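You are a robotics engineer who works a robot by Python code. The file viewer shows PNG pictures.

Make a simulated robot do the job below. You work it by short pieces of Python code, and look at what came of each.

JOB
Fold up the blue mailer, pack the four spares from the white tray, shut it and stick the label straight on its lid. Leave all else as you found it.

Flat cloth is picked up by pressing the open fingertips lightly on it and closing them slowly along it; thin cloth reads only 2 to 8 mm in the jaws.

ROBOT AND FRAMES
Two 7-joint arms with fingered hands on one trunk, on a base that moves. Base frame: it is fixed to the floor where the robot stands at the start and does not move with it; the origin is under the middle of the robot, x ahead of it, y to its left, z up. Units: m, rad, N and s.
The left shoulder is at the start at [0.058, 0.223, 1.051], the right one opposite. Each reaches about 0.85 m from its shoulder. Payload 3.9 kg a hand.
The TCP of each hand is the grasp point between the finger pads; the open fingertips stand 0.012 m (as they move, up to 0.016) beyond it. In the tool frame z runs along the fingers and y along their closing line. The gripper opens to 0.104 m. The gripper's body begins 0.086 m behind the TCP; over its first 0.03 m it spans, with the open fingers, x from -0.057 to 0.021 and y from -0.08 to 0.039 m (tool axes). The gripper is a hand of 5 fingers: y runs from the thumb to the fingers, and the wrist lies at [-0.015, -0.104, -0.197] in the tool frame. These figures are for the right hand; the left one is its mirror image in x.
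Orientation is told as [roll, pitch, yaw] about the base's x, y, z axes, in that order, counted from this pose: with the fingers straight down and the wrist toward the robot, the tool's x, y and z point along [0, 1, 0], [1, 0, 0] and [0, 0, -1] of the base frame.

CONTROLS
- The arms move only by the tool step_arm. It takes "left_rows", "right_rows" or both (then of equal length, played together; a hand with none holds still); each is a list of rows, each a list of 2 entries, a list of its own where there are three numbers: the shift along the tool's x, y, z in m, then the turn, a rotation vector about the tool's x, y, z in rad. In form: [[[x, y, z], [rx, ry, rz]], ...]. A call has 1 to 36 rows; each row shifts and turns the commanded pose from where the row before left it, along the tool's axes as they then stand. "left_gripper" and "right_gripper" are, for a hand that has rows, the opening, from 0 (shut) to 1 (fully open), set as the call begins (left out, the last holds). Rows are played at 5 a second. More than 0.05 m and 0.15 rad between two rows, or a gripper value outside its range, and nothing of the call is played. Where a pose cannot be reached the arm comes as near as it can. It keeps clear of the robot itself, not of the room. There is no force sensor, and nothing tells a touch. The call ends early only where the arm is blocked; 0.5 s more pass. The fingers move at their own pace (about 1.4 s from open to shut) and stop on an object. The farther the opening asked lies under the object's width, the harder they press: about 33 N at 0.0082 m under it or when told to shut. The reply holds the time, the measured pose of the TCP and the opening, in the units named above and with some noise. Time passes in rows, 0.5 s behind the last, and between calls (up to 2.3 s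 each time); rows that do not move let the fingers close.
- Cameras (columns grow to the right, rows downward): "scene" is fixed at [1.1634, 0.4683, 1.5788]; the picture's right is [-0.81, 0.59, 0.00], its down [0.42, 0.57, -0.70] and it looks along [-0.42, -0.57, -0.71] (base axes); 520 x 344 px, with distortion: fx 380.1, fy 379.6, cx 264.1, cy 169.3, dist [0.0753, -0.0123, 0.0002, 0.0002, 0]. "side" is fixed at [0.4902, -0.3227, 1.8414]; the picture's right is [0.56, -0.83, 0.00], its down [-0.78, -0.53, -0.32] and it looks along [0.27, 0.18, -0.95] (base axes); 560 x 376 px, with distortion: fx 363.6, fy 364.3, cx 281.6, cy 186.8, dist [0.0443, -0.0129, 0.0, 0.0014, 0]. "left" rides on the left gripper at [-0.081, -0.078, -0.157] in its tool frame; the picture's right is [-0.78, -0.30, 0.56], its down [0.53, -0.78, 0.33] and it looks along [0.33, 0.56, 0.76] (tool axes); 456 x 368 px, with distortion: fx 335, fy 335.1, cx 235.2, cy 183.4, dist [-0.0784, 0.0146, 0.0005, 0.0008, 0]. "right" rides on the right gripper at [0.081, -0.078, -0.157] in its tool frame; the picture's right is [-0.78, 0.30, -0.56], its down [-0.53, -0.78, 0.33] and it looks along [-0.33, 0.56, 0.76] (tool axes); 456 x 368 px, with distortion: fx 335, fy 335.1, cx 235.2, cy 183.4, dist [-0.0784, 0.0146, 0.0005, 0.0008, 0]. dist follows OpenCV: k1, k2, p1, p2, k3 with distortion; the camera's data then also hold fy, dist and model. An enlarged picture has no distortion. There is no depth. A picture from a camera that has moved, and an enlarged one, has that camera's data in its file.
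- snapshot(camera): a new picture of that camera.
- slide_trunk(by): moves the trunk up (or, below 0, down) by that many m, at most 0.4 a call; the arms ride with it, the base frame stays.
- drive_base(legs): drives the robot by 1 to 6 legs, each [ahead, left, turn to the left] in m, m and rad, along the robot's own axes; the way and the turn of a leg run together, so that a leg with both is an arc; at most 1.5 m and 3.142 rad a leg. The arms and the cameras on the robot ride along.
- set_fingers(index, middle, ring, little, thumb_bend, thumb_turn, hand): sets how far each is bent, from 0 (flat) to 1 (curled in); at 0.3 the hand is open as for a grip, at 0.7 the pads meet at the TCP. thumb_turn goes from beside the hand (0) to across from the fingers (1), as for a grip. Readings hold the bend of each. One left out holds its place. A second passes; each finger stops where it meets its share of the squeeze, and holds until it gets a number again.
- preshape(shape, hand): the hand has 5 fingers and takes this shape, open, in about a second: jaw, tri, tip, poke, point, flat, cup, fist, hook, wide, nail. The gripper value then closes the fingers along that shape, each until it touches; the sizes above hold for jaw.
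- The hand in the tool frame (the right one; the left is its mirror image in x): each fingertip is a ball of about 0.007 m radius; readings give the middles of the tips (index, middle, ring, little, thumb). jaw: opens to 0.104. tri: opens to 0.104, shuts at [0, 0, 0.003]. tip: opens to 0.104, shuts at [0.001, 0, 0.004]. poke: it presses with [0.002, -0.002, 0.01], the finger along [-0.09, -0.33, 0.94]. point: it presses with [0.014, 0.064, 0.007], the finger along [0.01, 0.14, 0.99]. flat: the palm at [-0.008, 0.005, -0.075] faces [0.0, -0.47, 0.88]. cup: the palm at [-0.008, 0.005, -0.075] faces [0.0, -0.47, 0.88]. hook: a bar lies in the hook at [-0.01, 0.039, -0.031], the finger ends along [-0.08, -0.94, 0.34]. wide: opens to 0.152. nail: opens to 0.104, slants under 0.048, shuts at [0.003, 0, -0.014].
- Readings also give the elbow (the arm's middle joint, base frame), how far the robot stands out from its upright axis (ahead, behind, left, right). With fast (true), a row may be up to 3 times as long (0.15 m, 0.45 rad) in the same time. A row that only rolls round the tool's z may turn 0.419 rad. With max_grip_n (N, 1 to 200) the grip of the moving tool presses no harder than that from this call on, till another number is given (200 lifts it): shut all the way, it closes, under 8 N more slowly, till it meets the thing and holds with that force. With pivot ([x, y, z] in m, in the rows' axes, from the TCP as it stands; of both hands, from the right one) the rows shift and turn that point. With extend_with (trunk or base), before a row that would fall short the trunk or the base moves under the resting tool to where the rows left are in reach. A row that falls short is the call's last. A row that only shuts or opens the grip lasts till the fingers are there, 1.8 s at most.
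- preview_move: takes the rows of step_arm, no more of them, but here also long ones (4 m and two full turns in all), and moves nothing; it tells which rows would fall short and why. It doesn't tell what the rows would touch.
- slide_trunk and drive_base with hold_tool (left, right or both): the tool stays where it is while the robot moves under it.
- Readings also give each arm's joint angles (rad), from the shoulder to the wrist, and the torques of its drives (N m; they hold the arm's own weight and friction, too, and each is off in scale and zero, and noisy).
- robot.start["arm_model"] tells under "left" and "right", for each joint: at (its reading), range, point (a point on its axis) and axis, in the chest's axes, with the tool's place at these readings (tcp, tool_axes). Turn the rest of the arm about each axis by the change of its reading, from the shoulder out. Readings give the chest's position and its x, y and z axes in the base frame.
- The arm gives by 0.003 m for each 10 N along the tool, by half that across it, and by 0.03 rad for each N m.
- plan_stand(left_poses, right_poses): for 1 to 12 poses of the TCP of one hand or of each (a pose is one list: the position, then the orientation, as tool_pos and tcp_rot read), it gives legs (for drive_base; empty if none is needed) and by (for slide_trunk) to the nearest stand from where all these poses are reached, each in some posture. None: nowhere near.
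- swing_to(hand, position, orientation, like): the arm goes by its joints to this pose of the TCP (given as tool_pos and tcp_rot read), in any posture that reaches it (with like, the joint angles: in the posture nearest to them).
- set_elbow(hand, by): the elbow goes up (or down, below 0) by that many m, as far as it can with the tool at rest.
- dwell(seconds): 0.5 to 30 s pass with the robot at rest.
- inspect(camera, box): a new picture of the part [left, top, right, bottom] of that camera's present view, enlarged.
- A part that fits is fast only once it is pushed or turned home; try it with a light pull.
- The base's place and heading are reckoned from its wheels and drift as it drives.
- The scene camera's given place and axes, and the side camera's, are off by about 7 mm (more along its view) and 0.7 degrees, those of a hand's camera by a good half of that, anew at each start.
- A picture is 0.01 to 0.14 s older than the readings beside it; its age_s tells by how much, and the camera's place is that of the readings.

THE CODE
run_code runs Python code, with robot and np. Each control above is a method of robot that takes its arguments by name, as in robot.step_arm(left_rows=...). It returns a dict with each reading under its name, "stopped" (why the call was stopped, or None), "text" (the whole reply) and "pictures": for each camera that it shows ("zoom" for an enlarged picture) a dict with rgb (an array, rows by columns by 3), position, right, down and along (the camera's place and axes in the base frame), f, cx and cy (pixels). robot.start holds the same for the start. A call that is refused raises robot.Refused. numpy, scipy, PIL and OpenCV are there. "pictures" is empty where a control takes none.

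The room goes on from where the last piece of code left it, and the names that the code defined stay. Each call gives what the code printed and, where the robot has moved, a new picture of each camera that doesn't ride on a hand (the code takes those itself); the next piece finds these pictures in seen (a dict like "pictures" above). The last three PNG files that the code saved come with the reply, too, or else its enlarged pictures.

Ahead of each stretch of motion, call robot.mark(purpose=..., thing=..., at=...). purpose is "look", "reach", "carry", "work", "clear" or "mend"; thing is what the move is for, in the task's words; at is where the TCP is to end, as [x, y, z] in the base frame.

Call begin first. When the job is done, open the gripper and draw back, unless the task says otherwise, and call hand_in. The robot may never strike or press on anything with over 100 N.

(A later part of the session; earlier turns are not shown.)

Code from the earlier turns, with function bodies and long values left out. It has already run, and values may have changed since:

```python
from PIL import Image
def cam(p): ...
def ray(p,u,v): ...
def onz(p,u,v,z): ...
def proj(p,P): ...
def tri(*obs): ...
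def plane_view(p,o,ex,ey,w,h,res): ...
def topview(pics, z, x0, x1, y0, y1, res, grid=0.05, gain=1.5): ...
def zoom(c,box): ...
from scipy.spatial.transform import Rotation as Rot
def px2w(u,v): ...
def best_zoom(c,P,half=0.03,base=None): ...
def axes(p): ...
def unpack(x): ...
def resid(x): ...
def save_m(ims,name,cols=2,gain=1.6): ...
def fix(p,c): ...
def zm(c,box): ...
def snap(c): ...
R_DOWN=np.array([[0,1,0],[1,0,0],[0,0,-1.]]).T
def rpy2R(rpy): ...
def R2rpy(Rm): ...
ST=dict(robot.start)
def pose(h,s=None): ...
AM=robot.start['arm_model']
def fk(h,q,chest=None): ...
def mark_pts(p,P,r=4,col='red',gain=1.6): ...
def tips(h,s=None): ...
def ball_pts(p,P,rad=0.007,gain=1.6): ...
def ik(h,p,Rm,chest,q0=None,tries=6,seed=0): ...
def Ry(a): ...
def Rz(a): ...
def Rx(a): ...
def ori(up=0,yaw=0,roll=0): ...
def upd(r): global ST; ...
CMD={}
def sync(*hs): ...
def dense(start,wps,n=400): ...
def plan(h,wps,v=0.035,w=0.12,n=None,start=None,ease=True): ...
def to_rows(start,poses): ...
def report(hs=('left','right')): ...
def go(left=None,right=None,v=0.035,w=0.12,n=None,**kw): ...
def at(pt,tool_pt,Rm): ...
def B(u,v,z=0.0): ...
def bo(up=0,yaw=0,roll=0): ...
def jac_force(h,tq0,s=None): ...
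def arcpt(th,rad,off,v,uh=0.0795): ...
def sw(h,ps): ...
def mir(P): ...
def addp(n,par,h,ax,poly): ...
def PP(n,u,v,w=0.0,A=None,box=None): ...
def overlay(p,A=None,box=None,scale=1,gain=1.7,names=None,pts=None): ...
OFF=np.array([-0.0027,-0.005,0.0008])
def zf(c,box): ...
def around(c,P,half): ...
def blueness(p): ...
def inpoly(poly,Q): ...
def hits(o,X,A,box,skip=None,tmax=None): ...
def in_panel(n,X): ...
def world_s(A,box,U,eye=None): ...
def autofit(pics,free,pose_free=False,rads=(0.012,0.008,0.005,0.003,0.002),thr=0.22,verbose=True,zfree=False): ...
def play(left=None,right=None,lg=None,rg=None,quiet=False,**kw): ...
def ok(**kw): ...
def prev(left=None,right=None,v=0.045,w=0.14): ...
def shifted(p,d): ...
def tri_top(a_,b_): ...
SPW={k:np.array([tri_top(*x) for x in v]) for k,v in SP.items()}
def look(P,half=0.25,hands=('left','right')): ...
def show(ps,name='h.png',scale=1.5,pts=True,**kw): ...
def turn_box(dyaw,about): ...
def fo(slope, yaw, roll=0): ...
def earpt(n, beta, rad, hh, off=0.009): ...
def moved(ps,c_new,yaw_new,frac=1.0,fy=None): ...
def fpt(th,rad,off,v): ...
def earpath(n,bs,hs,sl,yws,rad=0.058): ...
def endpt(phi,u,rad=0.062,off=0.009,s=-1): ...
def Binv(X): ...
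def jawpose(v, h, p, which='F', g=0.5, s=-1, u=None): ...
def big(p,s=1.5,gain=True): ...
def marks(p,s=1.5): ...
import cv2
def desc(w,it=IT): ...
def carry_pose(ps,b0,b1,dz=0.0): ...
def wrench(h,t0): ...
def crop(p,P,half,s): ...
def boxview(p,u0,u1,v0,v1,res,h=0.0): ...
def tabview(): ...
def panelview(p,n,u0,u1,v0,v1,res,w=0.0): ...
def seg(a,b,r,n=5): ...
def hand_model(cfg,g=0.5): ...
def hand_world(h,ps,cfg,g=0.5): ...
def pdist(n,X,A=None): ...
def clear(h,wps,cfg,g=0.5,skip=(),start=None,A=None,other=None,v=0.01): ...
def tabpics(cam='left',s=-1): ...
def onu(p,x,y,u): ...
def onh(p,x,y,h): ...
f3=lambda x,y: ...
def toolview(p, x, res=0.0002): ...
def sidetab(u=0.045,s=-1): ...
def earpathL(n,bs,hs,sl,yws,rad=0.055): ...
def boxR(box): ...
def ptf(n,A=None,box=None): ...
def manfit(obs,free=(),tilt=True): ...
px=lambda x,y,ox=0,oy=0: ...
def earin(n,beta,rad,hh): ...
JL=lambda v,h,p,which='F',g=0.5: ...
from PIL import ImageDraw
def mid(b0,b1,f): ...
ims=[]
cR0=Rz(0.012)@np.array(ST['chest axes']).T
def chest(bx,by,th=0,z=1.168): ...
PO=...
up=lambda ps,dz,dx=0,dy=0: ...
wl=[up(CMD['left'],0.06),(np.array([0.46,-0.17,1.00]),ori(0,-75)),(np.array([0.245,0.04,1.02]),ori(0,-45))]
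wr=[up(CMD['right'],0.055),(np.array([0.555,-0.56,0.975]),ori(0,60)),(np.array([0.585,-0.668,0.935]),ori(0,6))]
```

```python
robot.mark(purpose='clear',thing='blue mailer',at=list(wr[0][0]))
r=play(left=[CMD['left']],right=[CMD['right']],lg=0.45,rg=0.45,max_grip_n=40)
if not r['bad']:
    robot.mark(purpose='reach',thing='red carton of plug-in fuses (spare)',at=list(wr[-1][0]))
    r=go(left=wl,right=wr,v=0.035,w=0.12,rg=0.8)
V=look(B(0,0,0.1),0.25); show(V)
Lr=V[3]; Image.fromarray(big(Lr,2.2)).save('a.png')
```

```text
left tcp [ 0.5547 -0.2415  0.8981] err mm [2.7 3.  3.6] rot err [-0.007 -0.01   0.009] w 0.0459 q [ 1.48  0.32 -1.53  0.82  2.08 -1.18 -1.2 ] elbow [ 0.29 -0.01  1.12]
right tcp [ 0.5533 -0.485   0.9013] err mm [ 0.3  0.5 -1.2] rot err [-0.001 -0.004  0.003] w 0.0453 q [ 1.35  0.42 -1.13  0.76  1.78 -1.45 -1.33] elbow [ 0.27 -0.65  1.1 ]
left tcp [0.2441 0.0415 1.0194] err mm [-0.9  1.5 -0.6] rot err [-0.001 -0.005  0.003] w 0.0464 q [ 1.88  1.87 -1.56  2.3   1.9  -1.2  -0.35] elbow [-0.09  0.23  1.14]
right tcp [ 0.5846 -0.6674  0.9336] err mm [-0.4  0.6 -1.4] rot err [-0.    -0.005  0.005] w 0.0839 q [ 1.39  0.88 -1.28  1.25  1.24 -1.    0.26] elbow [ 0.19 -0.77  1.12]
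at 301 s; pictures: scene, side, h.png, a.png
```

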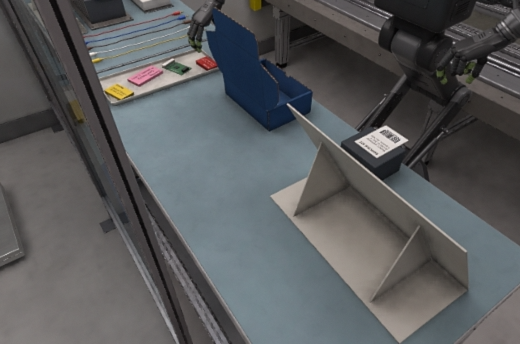

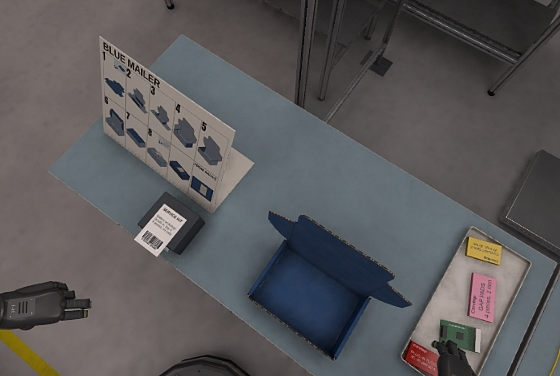

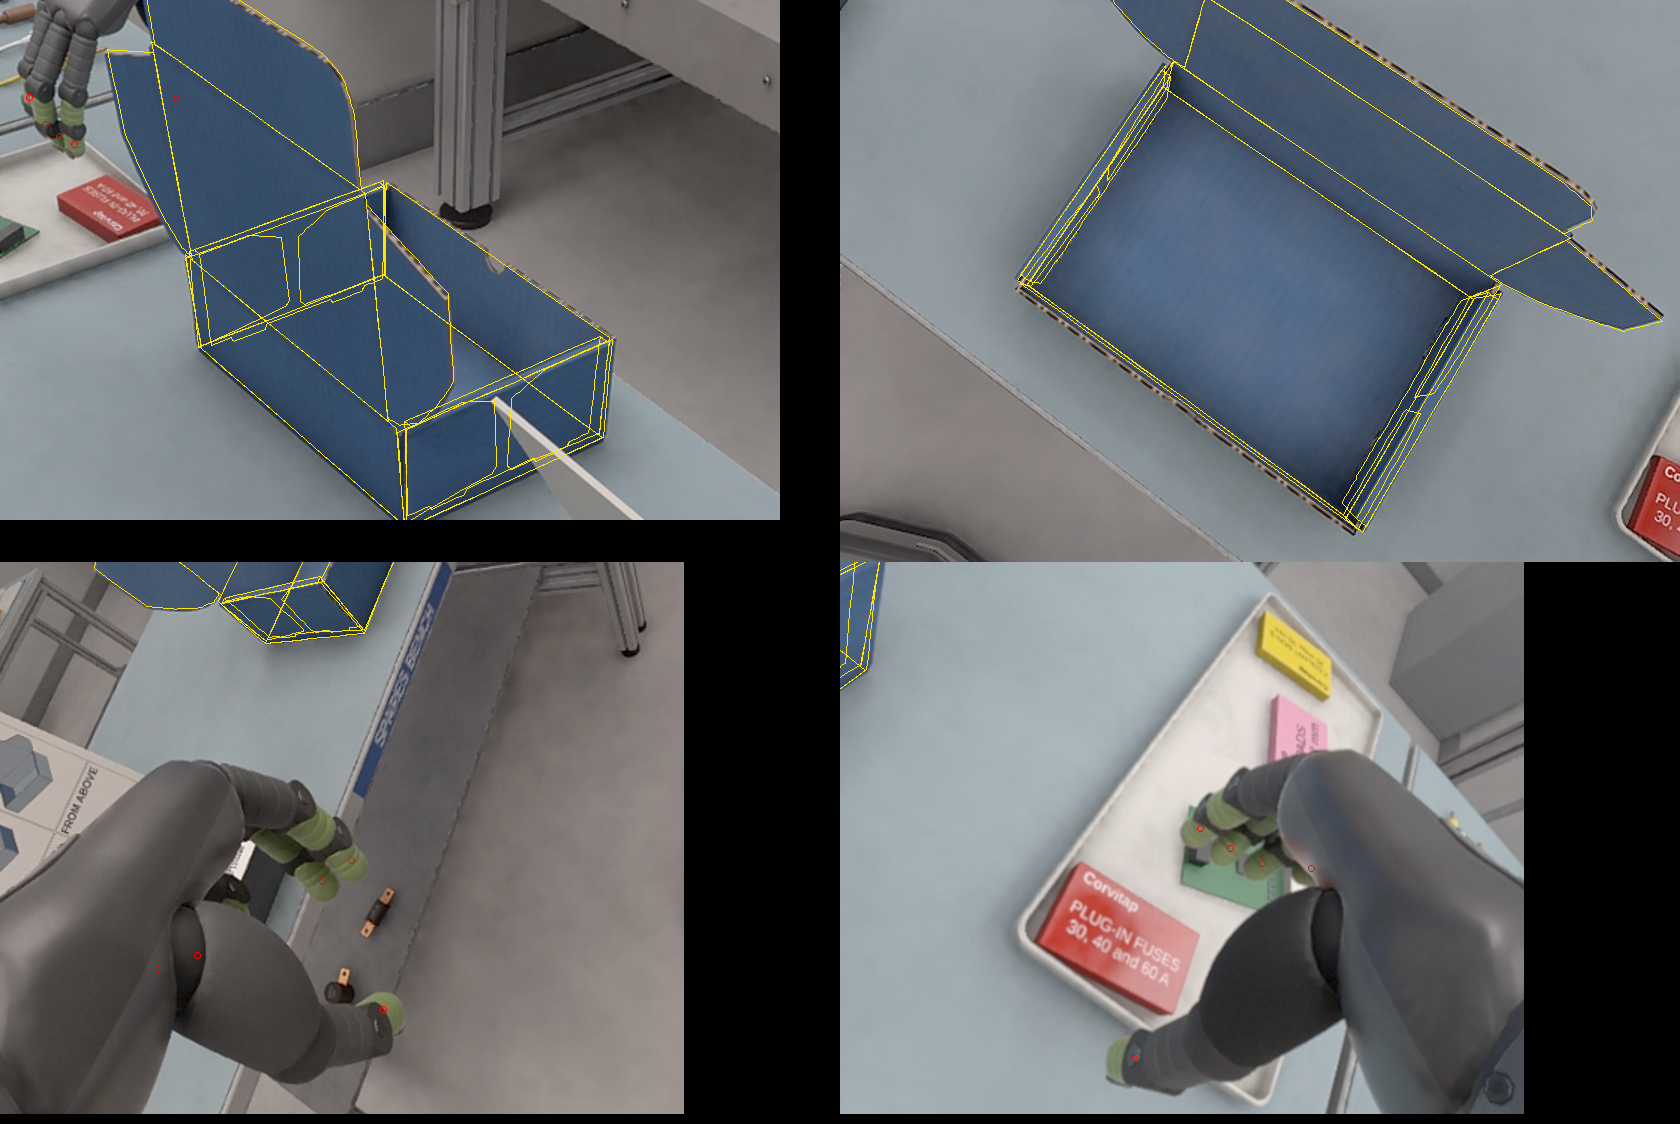

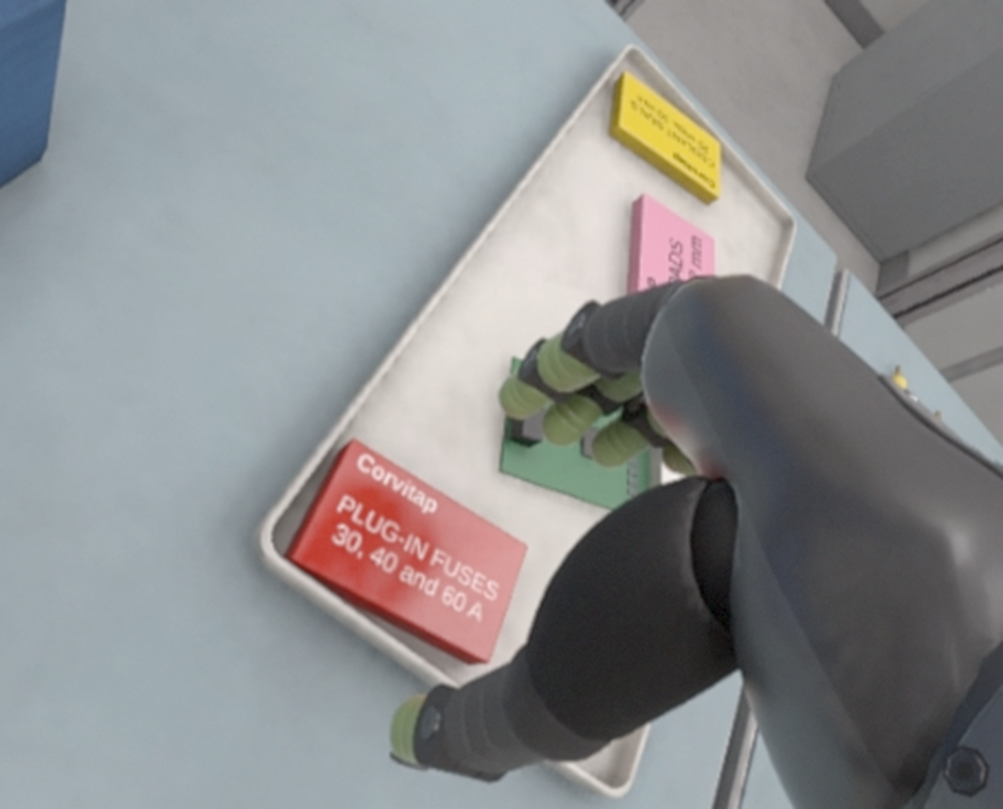

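```python
Zr=zm('right',[105,180,265,320]); Image.fromarray(big(Zr,2)).save('a.png')
def top(p,c,half=0.06,z=0.863,res=0.0002,marks=None):
    n=int(2*half/res); xs=c[0]+half-(np.arange(n)+.5)*res; ys=c[1]+half-(np.arange(n)+.5)*res
    X,Y=np.meshgrid(xs,ys,indexing='ij'); uv=proj(p,np.c_[X.ravel(),Y.ravel(),np.full(X.size,z)]).astype(np.float32)
    a=cv2.remap(big(p,1),uv[:,0].reshape(n,n),uv[:,1].reshape(n,n),cv2.INTER_CUBIC); im=Image.fromarray(a); d=ImageDraw.Draw(im,'RGBA')
    for x in np.arange(np.ceil((c[0]-half)*100),(c[0]+half)*100)/100:
        r_=(c[0]+half-x)/res; d.line([(0,r_),(n,r_)],fill=(0,255,255,60)); d.text((2,r_-10),'%.2f'%x,fill=(255,255,0,255))
    for y in np.arange(np.ceil((c[1]-half)*100),(c[1]+half)*100)/100:
        c_=(c[1]+half-y)/res; d.line([(c_,0),(c_,n)],fill=(0,255,255,60)); d.text((c_+2,2),'%.2f'%y,fill=(255,255,0,255))
    for m in ([] if marks is None else marks):
        r_=(c[0]+half-m[0])/res; c_=(c[1]+half-m[1])/res; rr=0.007/res; d.ellipse([c_-rr,r_-rr,c_+rr,r_+rr],outline=(0,255,0,255))
    return np.array(im)
c=(0.60,-0.67)
Zs=around('side',np.array([0.6,-0.67,0.86]),0.075); Zc=around('scene',np.array([0.6,-0.67,0.86]),0.075)
save_m([top(Zr,c,z=0.8635),top(Zs,c,z=0.8635),top(Zc,c,z=0.8635)],'h.png',3,1)
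print((np.array(ST['right_fingertips'])).round(4), tips('right').round(4))
```

```text
[[ 0.0059  0.0481  0.0039]
 [-0.0113  0.0487  0.0035]
 [-0.028   0.0495  0.0005]
 [-0.0431  0.0505 -0.0155]
 [-0.0003 -0.0497  0.0035]] [[ 0.6318 -0.6563  0.9299]
 [ 0.6343 -0.6733  0.9304]
 [ 0.6369 -0.6898  0.9334]
 [ 0.6394 -0.7047  0.9494]
 [ 0.5353 -0.6732  0.9299]]
at 301 s; pictures: a.png, h.png
```

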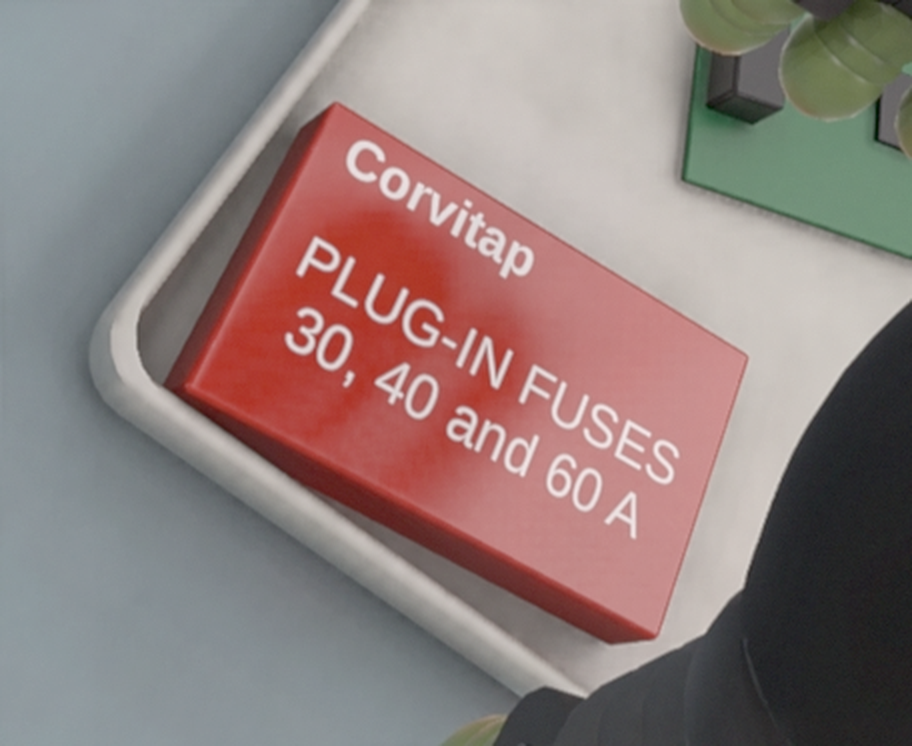

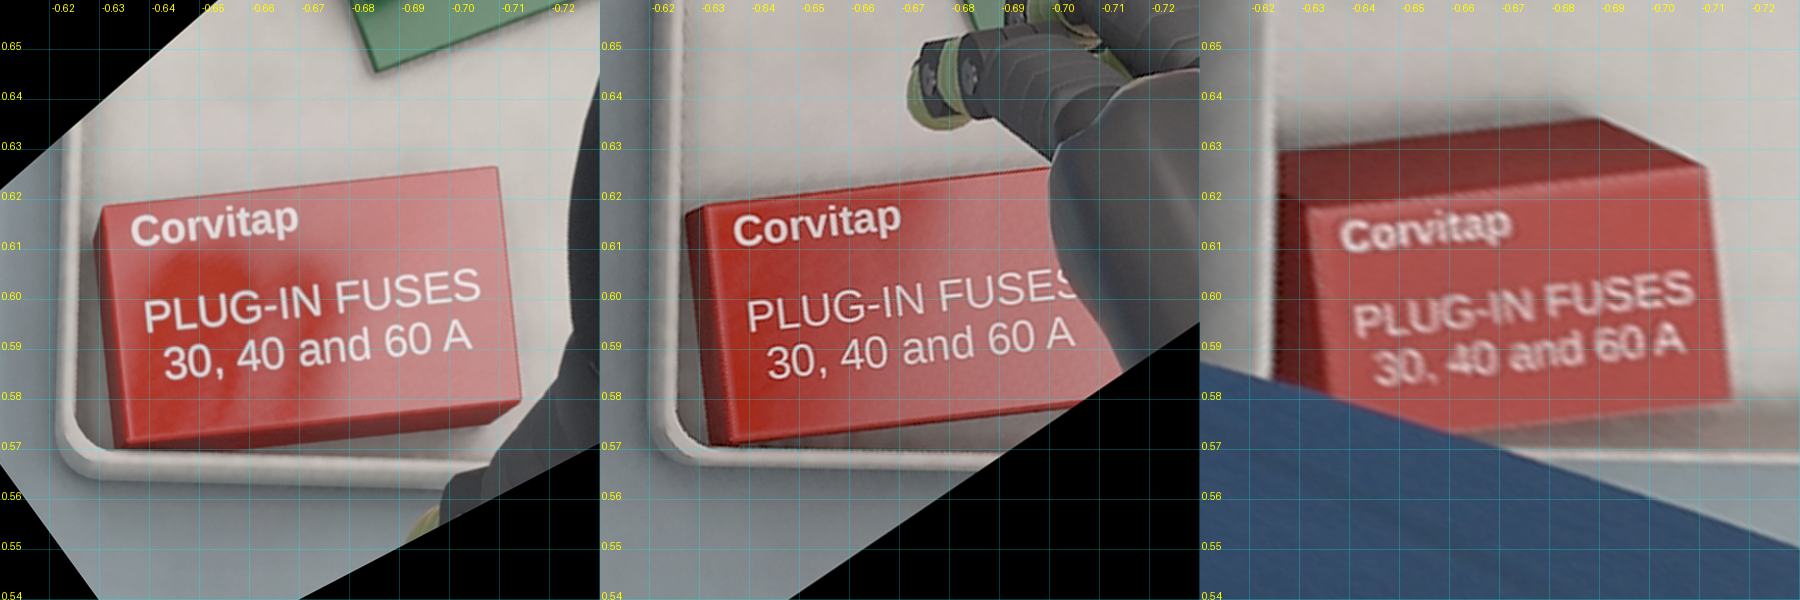

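```python
robot.mark(purpose='reach',thing='red carton of plug-in fuses (spare)',at=[0.613,-0.671,0.864])
Rr_=ori(0,5.8)
r=go(right=[(np.array([0.598,-0.672,0.895]),Rr_)],v=0.015,rg=0.5)
F=np.array(ST['right_fingertips']); print(F.round(4))
TH=F[4]
w=[at(np.array([x,-0.675+(x-0.5755)*0.1,z]),TH,Rr_) for x,z in[(0.5670,0.8705),(0.5735,0.8685),(0.5785,0.864),(0.580,0.8575)]]
print([x[0].round(4) for x in w], (w[-1][0]+F@Rr_.T).round(4))
Zr=zm('right',[130,150,330,320]); Image.fromarray(big(Zr,2)).save('a.png')
```

```text
right tcp [ 0.5982 -0.6717  0.8948] err mm [ 0.2  0.3 -0.2] rot err [ 0.    -0.003 -0.001] w 0.0506 q [ 1.33  0.83 -1.28  1.14  1.23 -0.92  0.22] elbow [ 0.2  -0.76  1.1 ]
[[ 0.0067  0.0325  0.0038]
 [-0.0107  0.0329  0.0043]
 [-0.0279  0.0344 -0.0005]
 [-0.0427  0.0364 -0.0122]
 [ 0.     -0.0331  0.0027]]
[array([ 0.5999, -0.6725,  0.8732]), array([ 0.6064, -0.6719,  0.8712]), array([ 0.6114, -0.6714,  0.8667]), array([ 0.6129, -0.6712,  0.8602])] [[ 0.6446 -0.6613  0.8564]
 [ 0.6467 -0.6785  0.8559]
 [ 0.65   -0.6955  0.8607]
 [ 0.6535 -0.71    0.8724]
 [ 0.58   -0.6746  0.8575]]
at 302 s; pictures: scene, side, a.png
```

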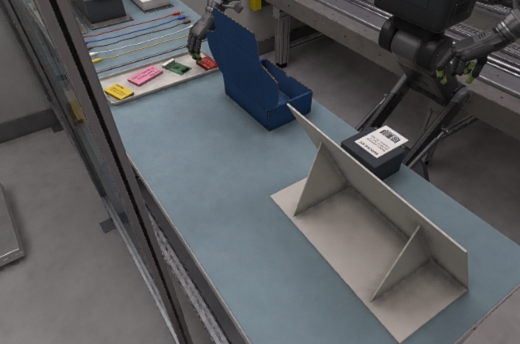

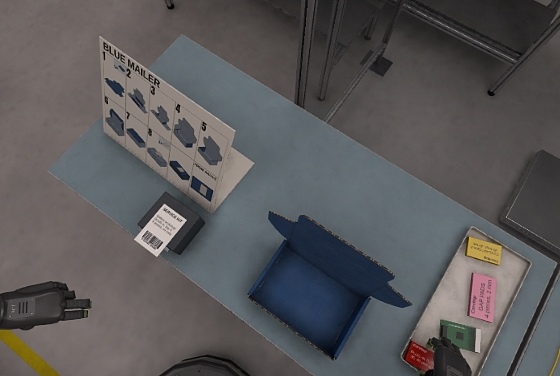

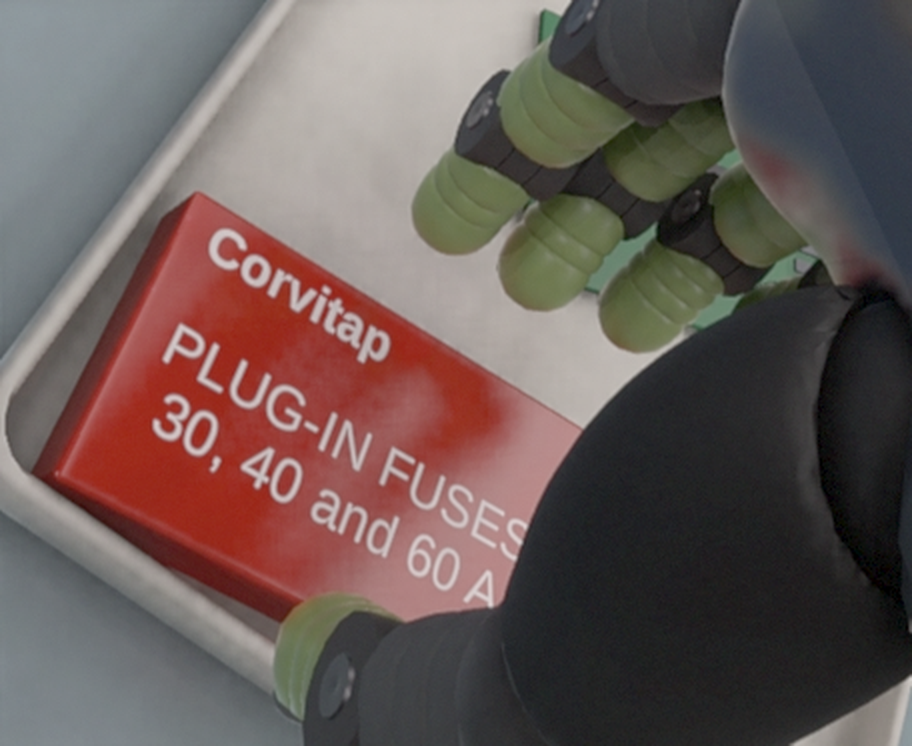

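```python
w=[at(np.array([x,-0.675+(x-0.5755)*0.1,z]),TH,Rr_) for x,z in[(0.5685,0.873),(0.5705,0.870),(0.5728,0.868),(0.5775,0.8648),(0.580,0.8595)]]
t0=np.array(ST['right_joint torques'])
r=go(right=w[:1],v=0.012,n=2,quiet=True); r=go(right=w[1:],v=0.004)
print(wrench('right',t0).round(1),tips('right').round(4))
Zr=zm('right',[130,150,330,320]); save_m([big(Zr,1.5),big(around('scene',np.array([0.61,-0.67,0.86]),0.075),1.5)],'a.png',2,1)
```

```text
right tcp [ 0.6099 -0.6719  0.8731] err mm [-3.  -0.7 10.9] rot err [-0.002  0.013 -0.002] w 0.0564 q [ 1.31  0.74 -1.29  0.98  1.26 -0.88  0.14] elbow [ 0.21 -0.74  1.09]
[ 13.8  -0.1 -19.5] [[ 0.6415 -0.662   0.8689]
 [ 0.6436 -0.6793  0.8684]
 [ 0.6469 -0.6963  0.8732]
 [ 0.6505 -0.7108  0.8849]
 [ 0.5685 -0.6766  0.8707]]
at 305 s; pictures: scene, side, a.png
```

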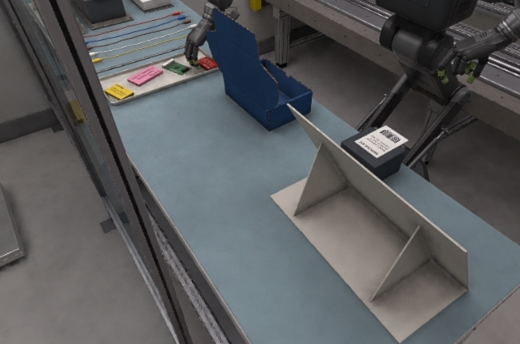

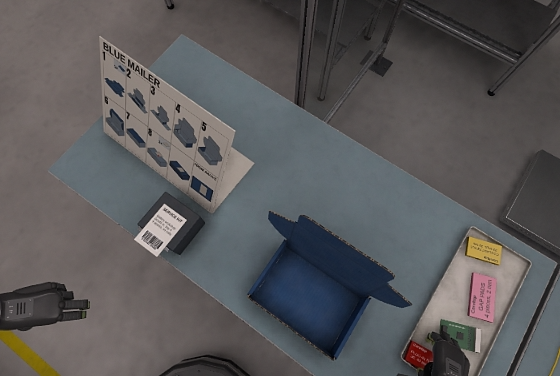

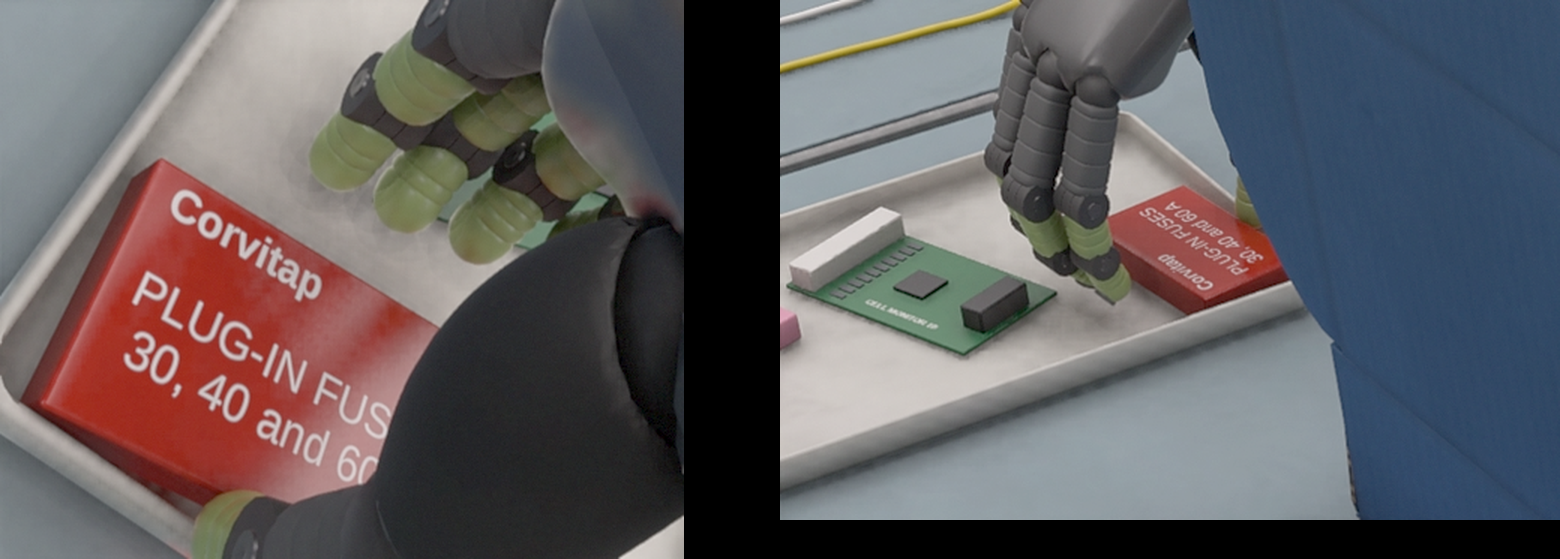

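```python
thp=lambda x,z:at(np.array([x,-0.675+(x-0.5755)*0.1,z]),TH,Rr_)
robot.mark(purpose='mend',thing='red carton: ease it off the tray rim with the thumb',at=list(thp(0.584,0.869)[0]))
r=go(right=[thp(0.5715,0.8735),thp(0.5722,0.873),thp(0.5725,0.869),thp(0.5845,0.8682)],v=0.005)
print(wrench('right',t0).round(1),tips('right').round(4))
Zr=zm('right',[130,150,330,320]); save_m([big(Zr,1.5),big(around('scene',np.array([0.61,-0.67,0.86]),0.075),1.5),top(Zr,(0.6,-0.67),z=0.8635,marks=tips('right'))],'a.png',3,1)
```

```text
right tcp [ 0.6174 -0.6693  0.8738] err mm [-0.   1.5  2.9] rot err [-0.     0.002 -0.002] w 0.0514 q [ 1.31  0.73 -1.28  0.98  1.26 -0.87  0.14] elbow [ 0.21 -0.74  1.1 ]
[ 4.9 -0.8 -5.9] [[ 0.6491 -0.6594  0.8699]
 [ 0.6512 -0.6767  0.8694]
 [ 0.6544 -0.6937  0.8742]
 [ 0.6579 -0.7082  0.8859]
 [ 0.5843 -0.673   0.8708]]
at 307 s; pictures: scene, side
```

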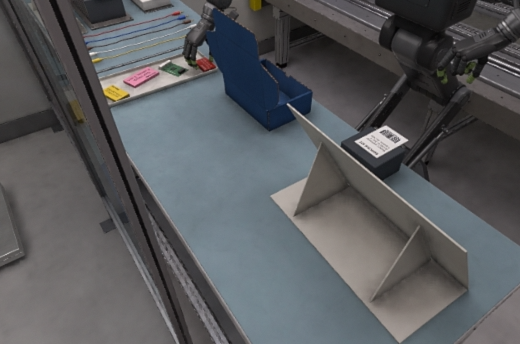

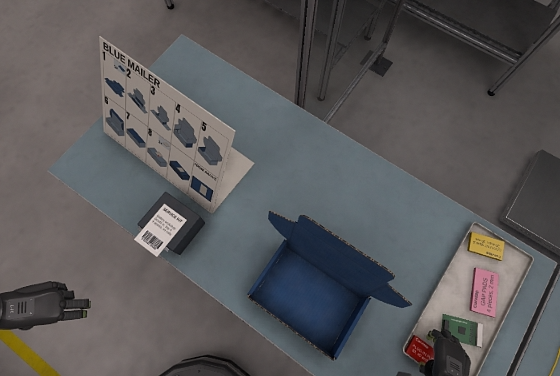

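View /workdir/runs/start0/a.png

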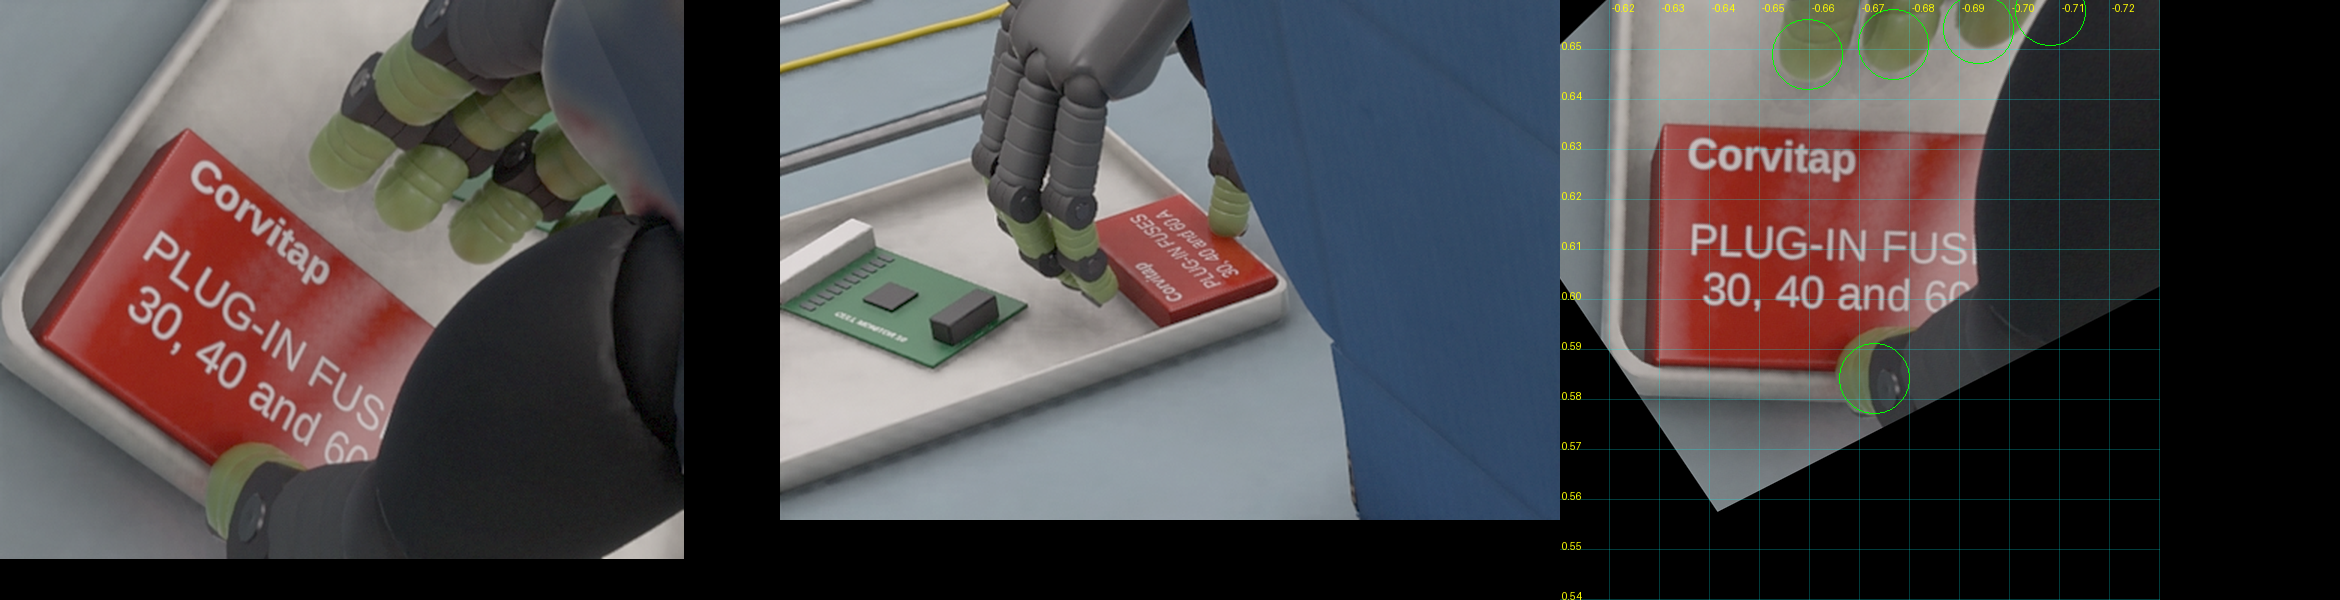

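```python
w=[up(CMD['right'],0.012),up(CMD['right'],0.04),(np.array([0.57,-0.645,0.96]),ori(0,45)),(np.array([0.515,-0.595,0.975]),ori(0,95))]
print(clear('right',w,'jaw',0.7),sw('right',w[-1]))
robot.mark(purpose='clear',thing='white tray',at=list(w[1][0]))
if ok(right=w):
    r=go(right=w[:1],v=0.005,quiet=True)
    robot.mark(purpose='reach',thing='pink carton of gap pads (spare)',at=list(w[-1][0]))
    r=go(right=w[1:],v=0.035,w=0.14,rg=0.72)
def rpy(R_): return Rot.from_matrix(R_@R_DOWN.T).as_euler('xyz')
ps=[(np.array([0.825,-0.73,0.866]),ori(0,108)),(np.array([0.935,-0.68,0.866]),ori(0,17)),(np.array([0.62,-0.73,0.87]),ori(-12,90)),(np.array([0.56,-0.32,0.866]),ori(0,90)),(np.array([0.56,-0.405,0.866]),ori(0,90))]
print(robot.plan_stand(right_poses=[list(map(float,np.r_[p,rpy(R_)])) for p,R_ in ps])['text'])
S1=snap('side'); S2=snap('scene'); Ll=snap('left')
save_m([big(S1,1.6),big(zm('scene',[300,0,520,200]),1.6),big(Ll,1.6),big(snap('right'),1.6)],'h.png',2,1)
```

```text
{} 0.5937070991437217
preview(14): ['every row is in reach']
right tcp [ 0.5136 -0.595   0.9758] err mm [-1.4  0.   0.8] rot err [ 0.004 -0.003 -0.002] w 0.0764 q [ 1.44  0.65 -1.1   0.86  1.88 -1.68 -1.43] elbow [ 0.24 -0.72  1.13]
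legs: [[0.375, -0.225, 0.0]]
by: -0.1
at 312 s; pictures: scene, side, h.png
```

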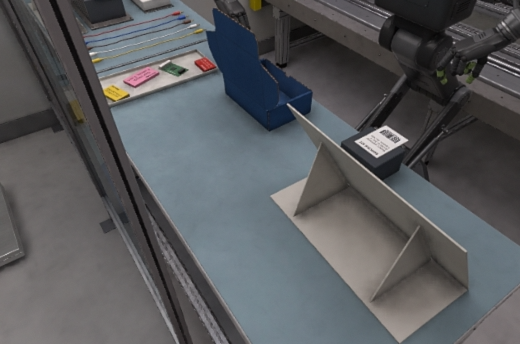

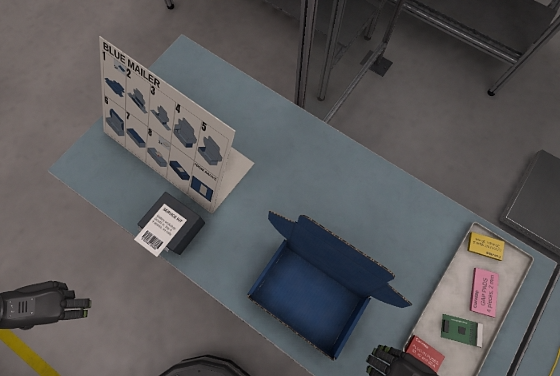

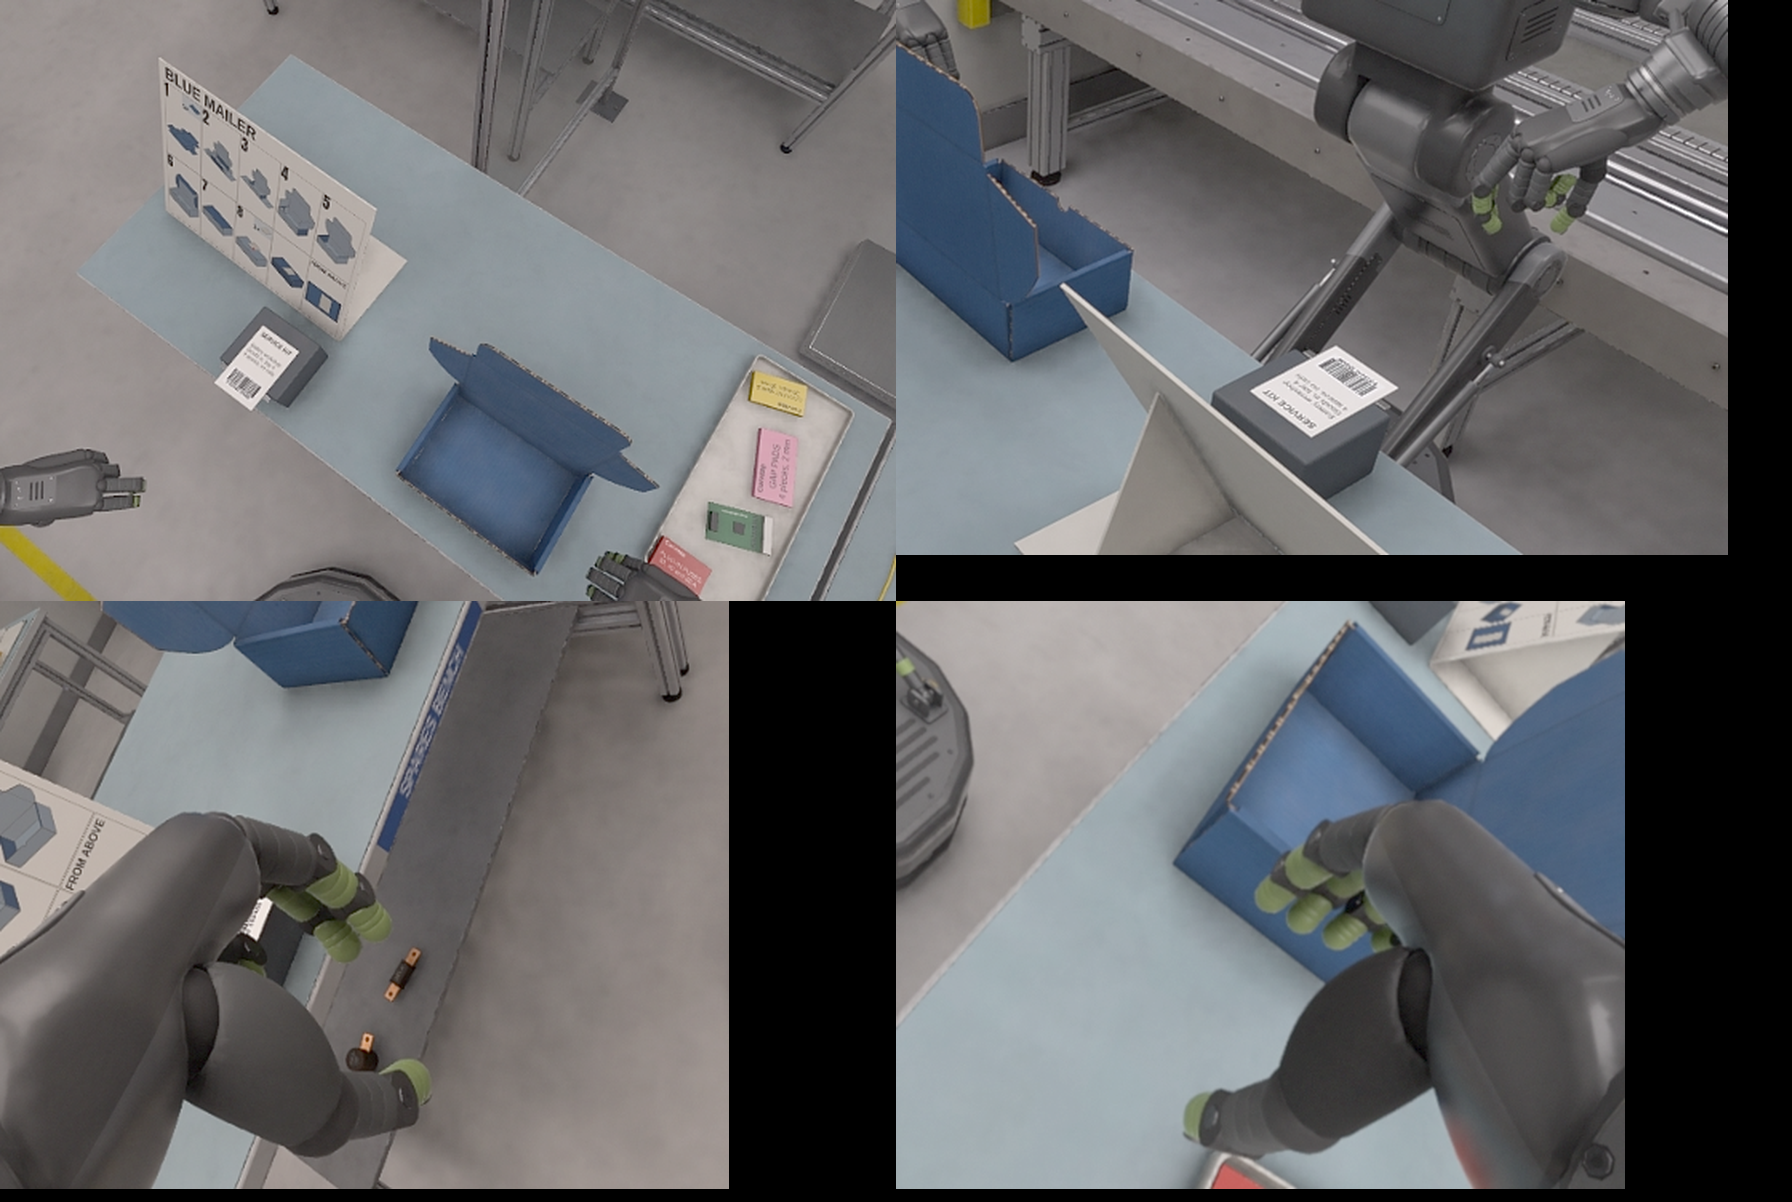

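```python
S1=zf('side',[120,320,290,376]) ; Sf=dict(snap('side')); Sf['position']=Sf['position']+OFF
for z in (0.1,0.2,0.3): print('base edge',z,[onz(Sf,x/1.6,y/1.6,z).round(3) for x,y in[(265,598),(300,572),(335,566),(380,580),(392,598)]])
for z in (0.2,0.3,0.4): print('shelf edge',z,[onz(Ll,x/1.6,(y-601)/1.6,z).round(3) for x,y in[(575,635),(500,850),(425,1060)]])
print('leg foot',onz(Ll,670/1.6,(697-601)/1.6,0).round(3))
ims=[]
for c in [(0.935,-0.685),(0.825,-0.73),(0.71,-0.725),(0.61,-0.67)]:
    Zs=around('side',np.r_[c,0.86],0.1); ims.append(top(Zs,c,half=0.07,z=0.8618,res=0.0003))
for c in [(0.935,-0.685),(0.825,-0.73),(0.71,-0.725),(0.61,-0.67)]:
    Zs=around('scene',np.r_[c,0.86],0.1); ims.append(top(Zs,c,half=0.07,z=0.8618,res=0.0003))
save_m(ims,'h.png',4,1)
```

```text
base edge 0.1 [array([ 0.019, -0.061,  0.1  ]), array([ 0.118, -0.098,  0.1  ]), array([ 0.182, -0.167,  0.1  ]), array([ 0.222, -0.289,  0.1  ]), array([ 0.206, -0.34 ,  0.1  ])]
base edge 0.2 [array([ 0.046, -0.076,  0.2  ]), array([ 0.139, -0.111,  0.2  ]), array([ 0.199, -0.177,  0.2  ]), array([ 0.237, -0.291,  0.2  ]), array([ 0.222, -0.34 ,  0.2  ])]
base edge 0.3 [array([ 0.073, -0.091,  0.3  ]), array([ 0.161, -0.125,  0.3  ]), array([ 0.217, -0.186,  0.3  ]), array([ 0.253, -0.293,  0.3  ]), array([ 0.238, -0.339,  0.3  ])]
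shelf edge 0.2 [array([ 0.644, -0.859,  0.2  ]), array([ 0.66, -0.31,  0.2 ]), array([0.671, 0.151, 0.2  ])]
shelf edge 0.3 [array([ 0.591, -0.767,  0.3  ]), array([ 0.606, -0.275,  0.3  ]), array([0.616, 0.139, 0.3  ])]
shelf edge 0.4 [array([ 0.539, -0.675,  0.4  ]), array([ 0.551, -0.239,  0.4  ]), array([0.56 , 0.128, 0.4  ])]
leg foot [ 0.459 -0.824  0.   ]
at 312 s; pictures: h.png
```

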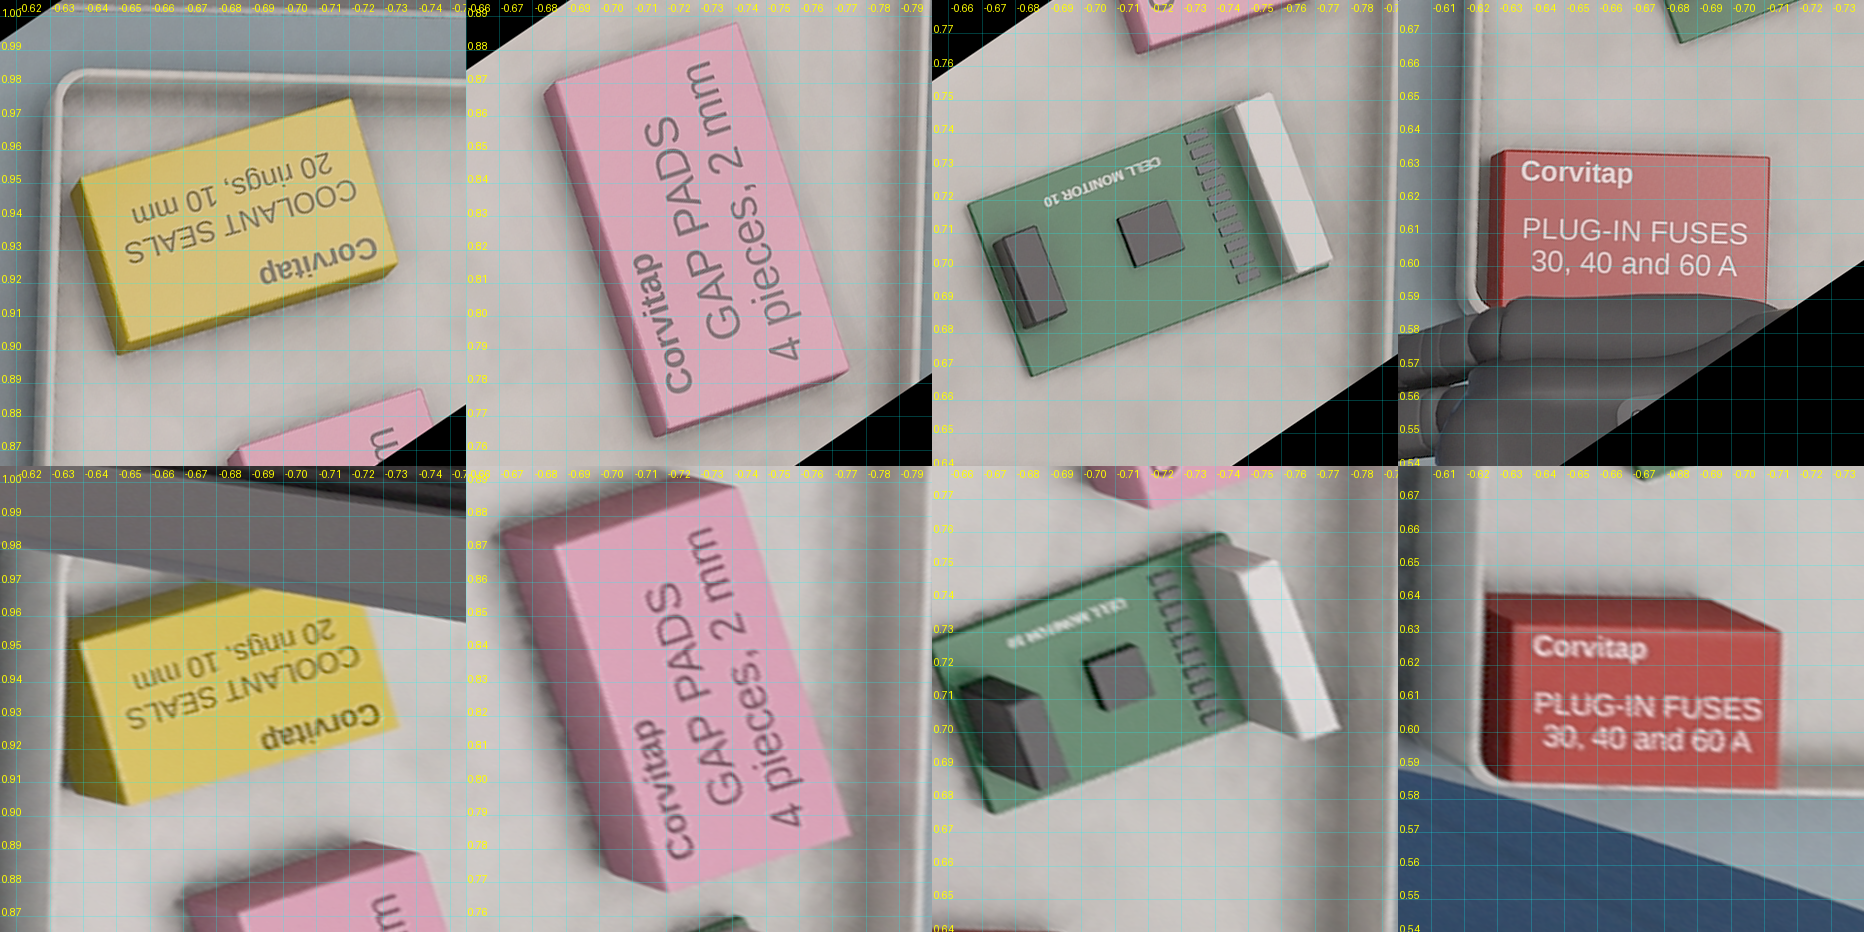

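```python
SP={'pink':np.array([[0.8705,-0.687],[0.888,-0.742],[0.784,-0.775],[0.7665,-0.7205]]),'yellow':np.array([[0.952,-0.6395],[0.9755,-0.7205],[0.9265,-0.7345],[0.9025,-0.6535]])}
robot.mark(purpose='reach',thing='pink carton of gap pads (spare)',at=[0.80,-0.745,0.975])
r=upd(robot.drive_base(legs=[[0.29,-0.145,0.0]])); print(r['stopped'],ST['robot x, y, heading'],ST['chest position']); sync(); report()
Lr=snap('right'); Ll=snap('left')
save_m([overlay(Ll,scale=1.5),overlay(Lr,scale=1.5),top(Lr,(0.825,-0.73),half=0.08,z=0.8618,res=0.0003),top(Lr,(0.71,-0.725),half=0.08,z=0.8618,res=0.0003)],'h.png',2,1)
```

```text
None [0.2367, -0.4534, -0.006] [0.2216, -0.455, 1.1664]
left tcp [ 0.5293 -0.1065  1.0195] err mm [0. 0. 0.] rot err [0. 0. 0.] w 0.0464 q [ 1.88  1.87 -1.58  2.3   1.89 -1.19 -0.35] elbow [0.19 0.09 1.15]
right tcp [ 0.8    -0.7436  0.9755] err mm [0. 0. 0.] rot err [0. 0. 0.] w 0.0764 q [ 1.44  0.65 -1.1   0.85  1.88 -1.68 -1.44] elbow [ 0.53 -0.87  1.13]
at 314 s; pictures: scene, side, h.png
```

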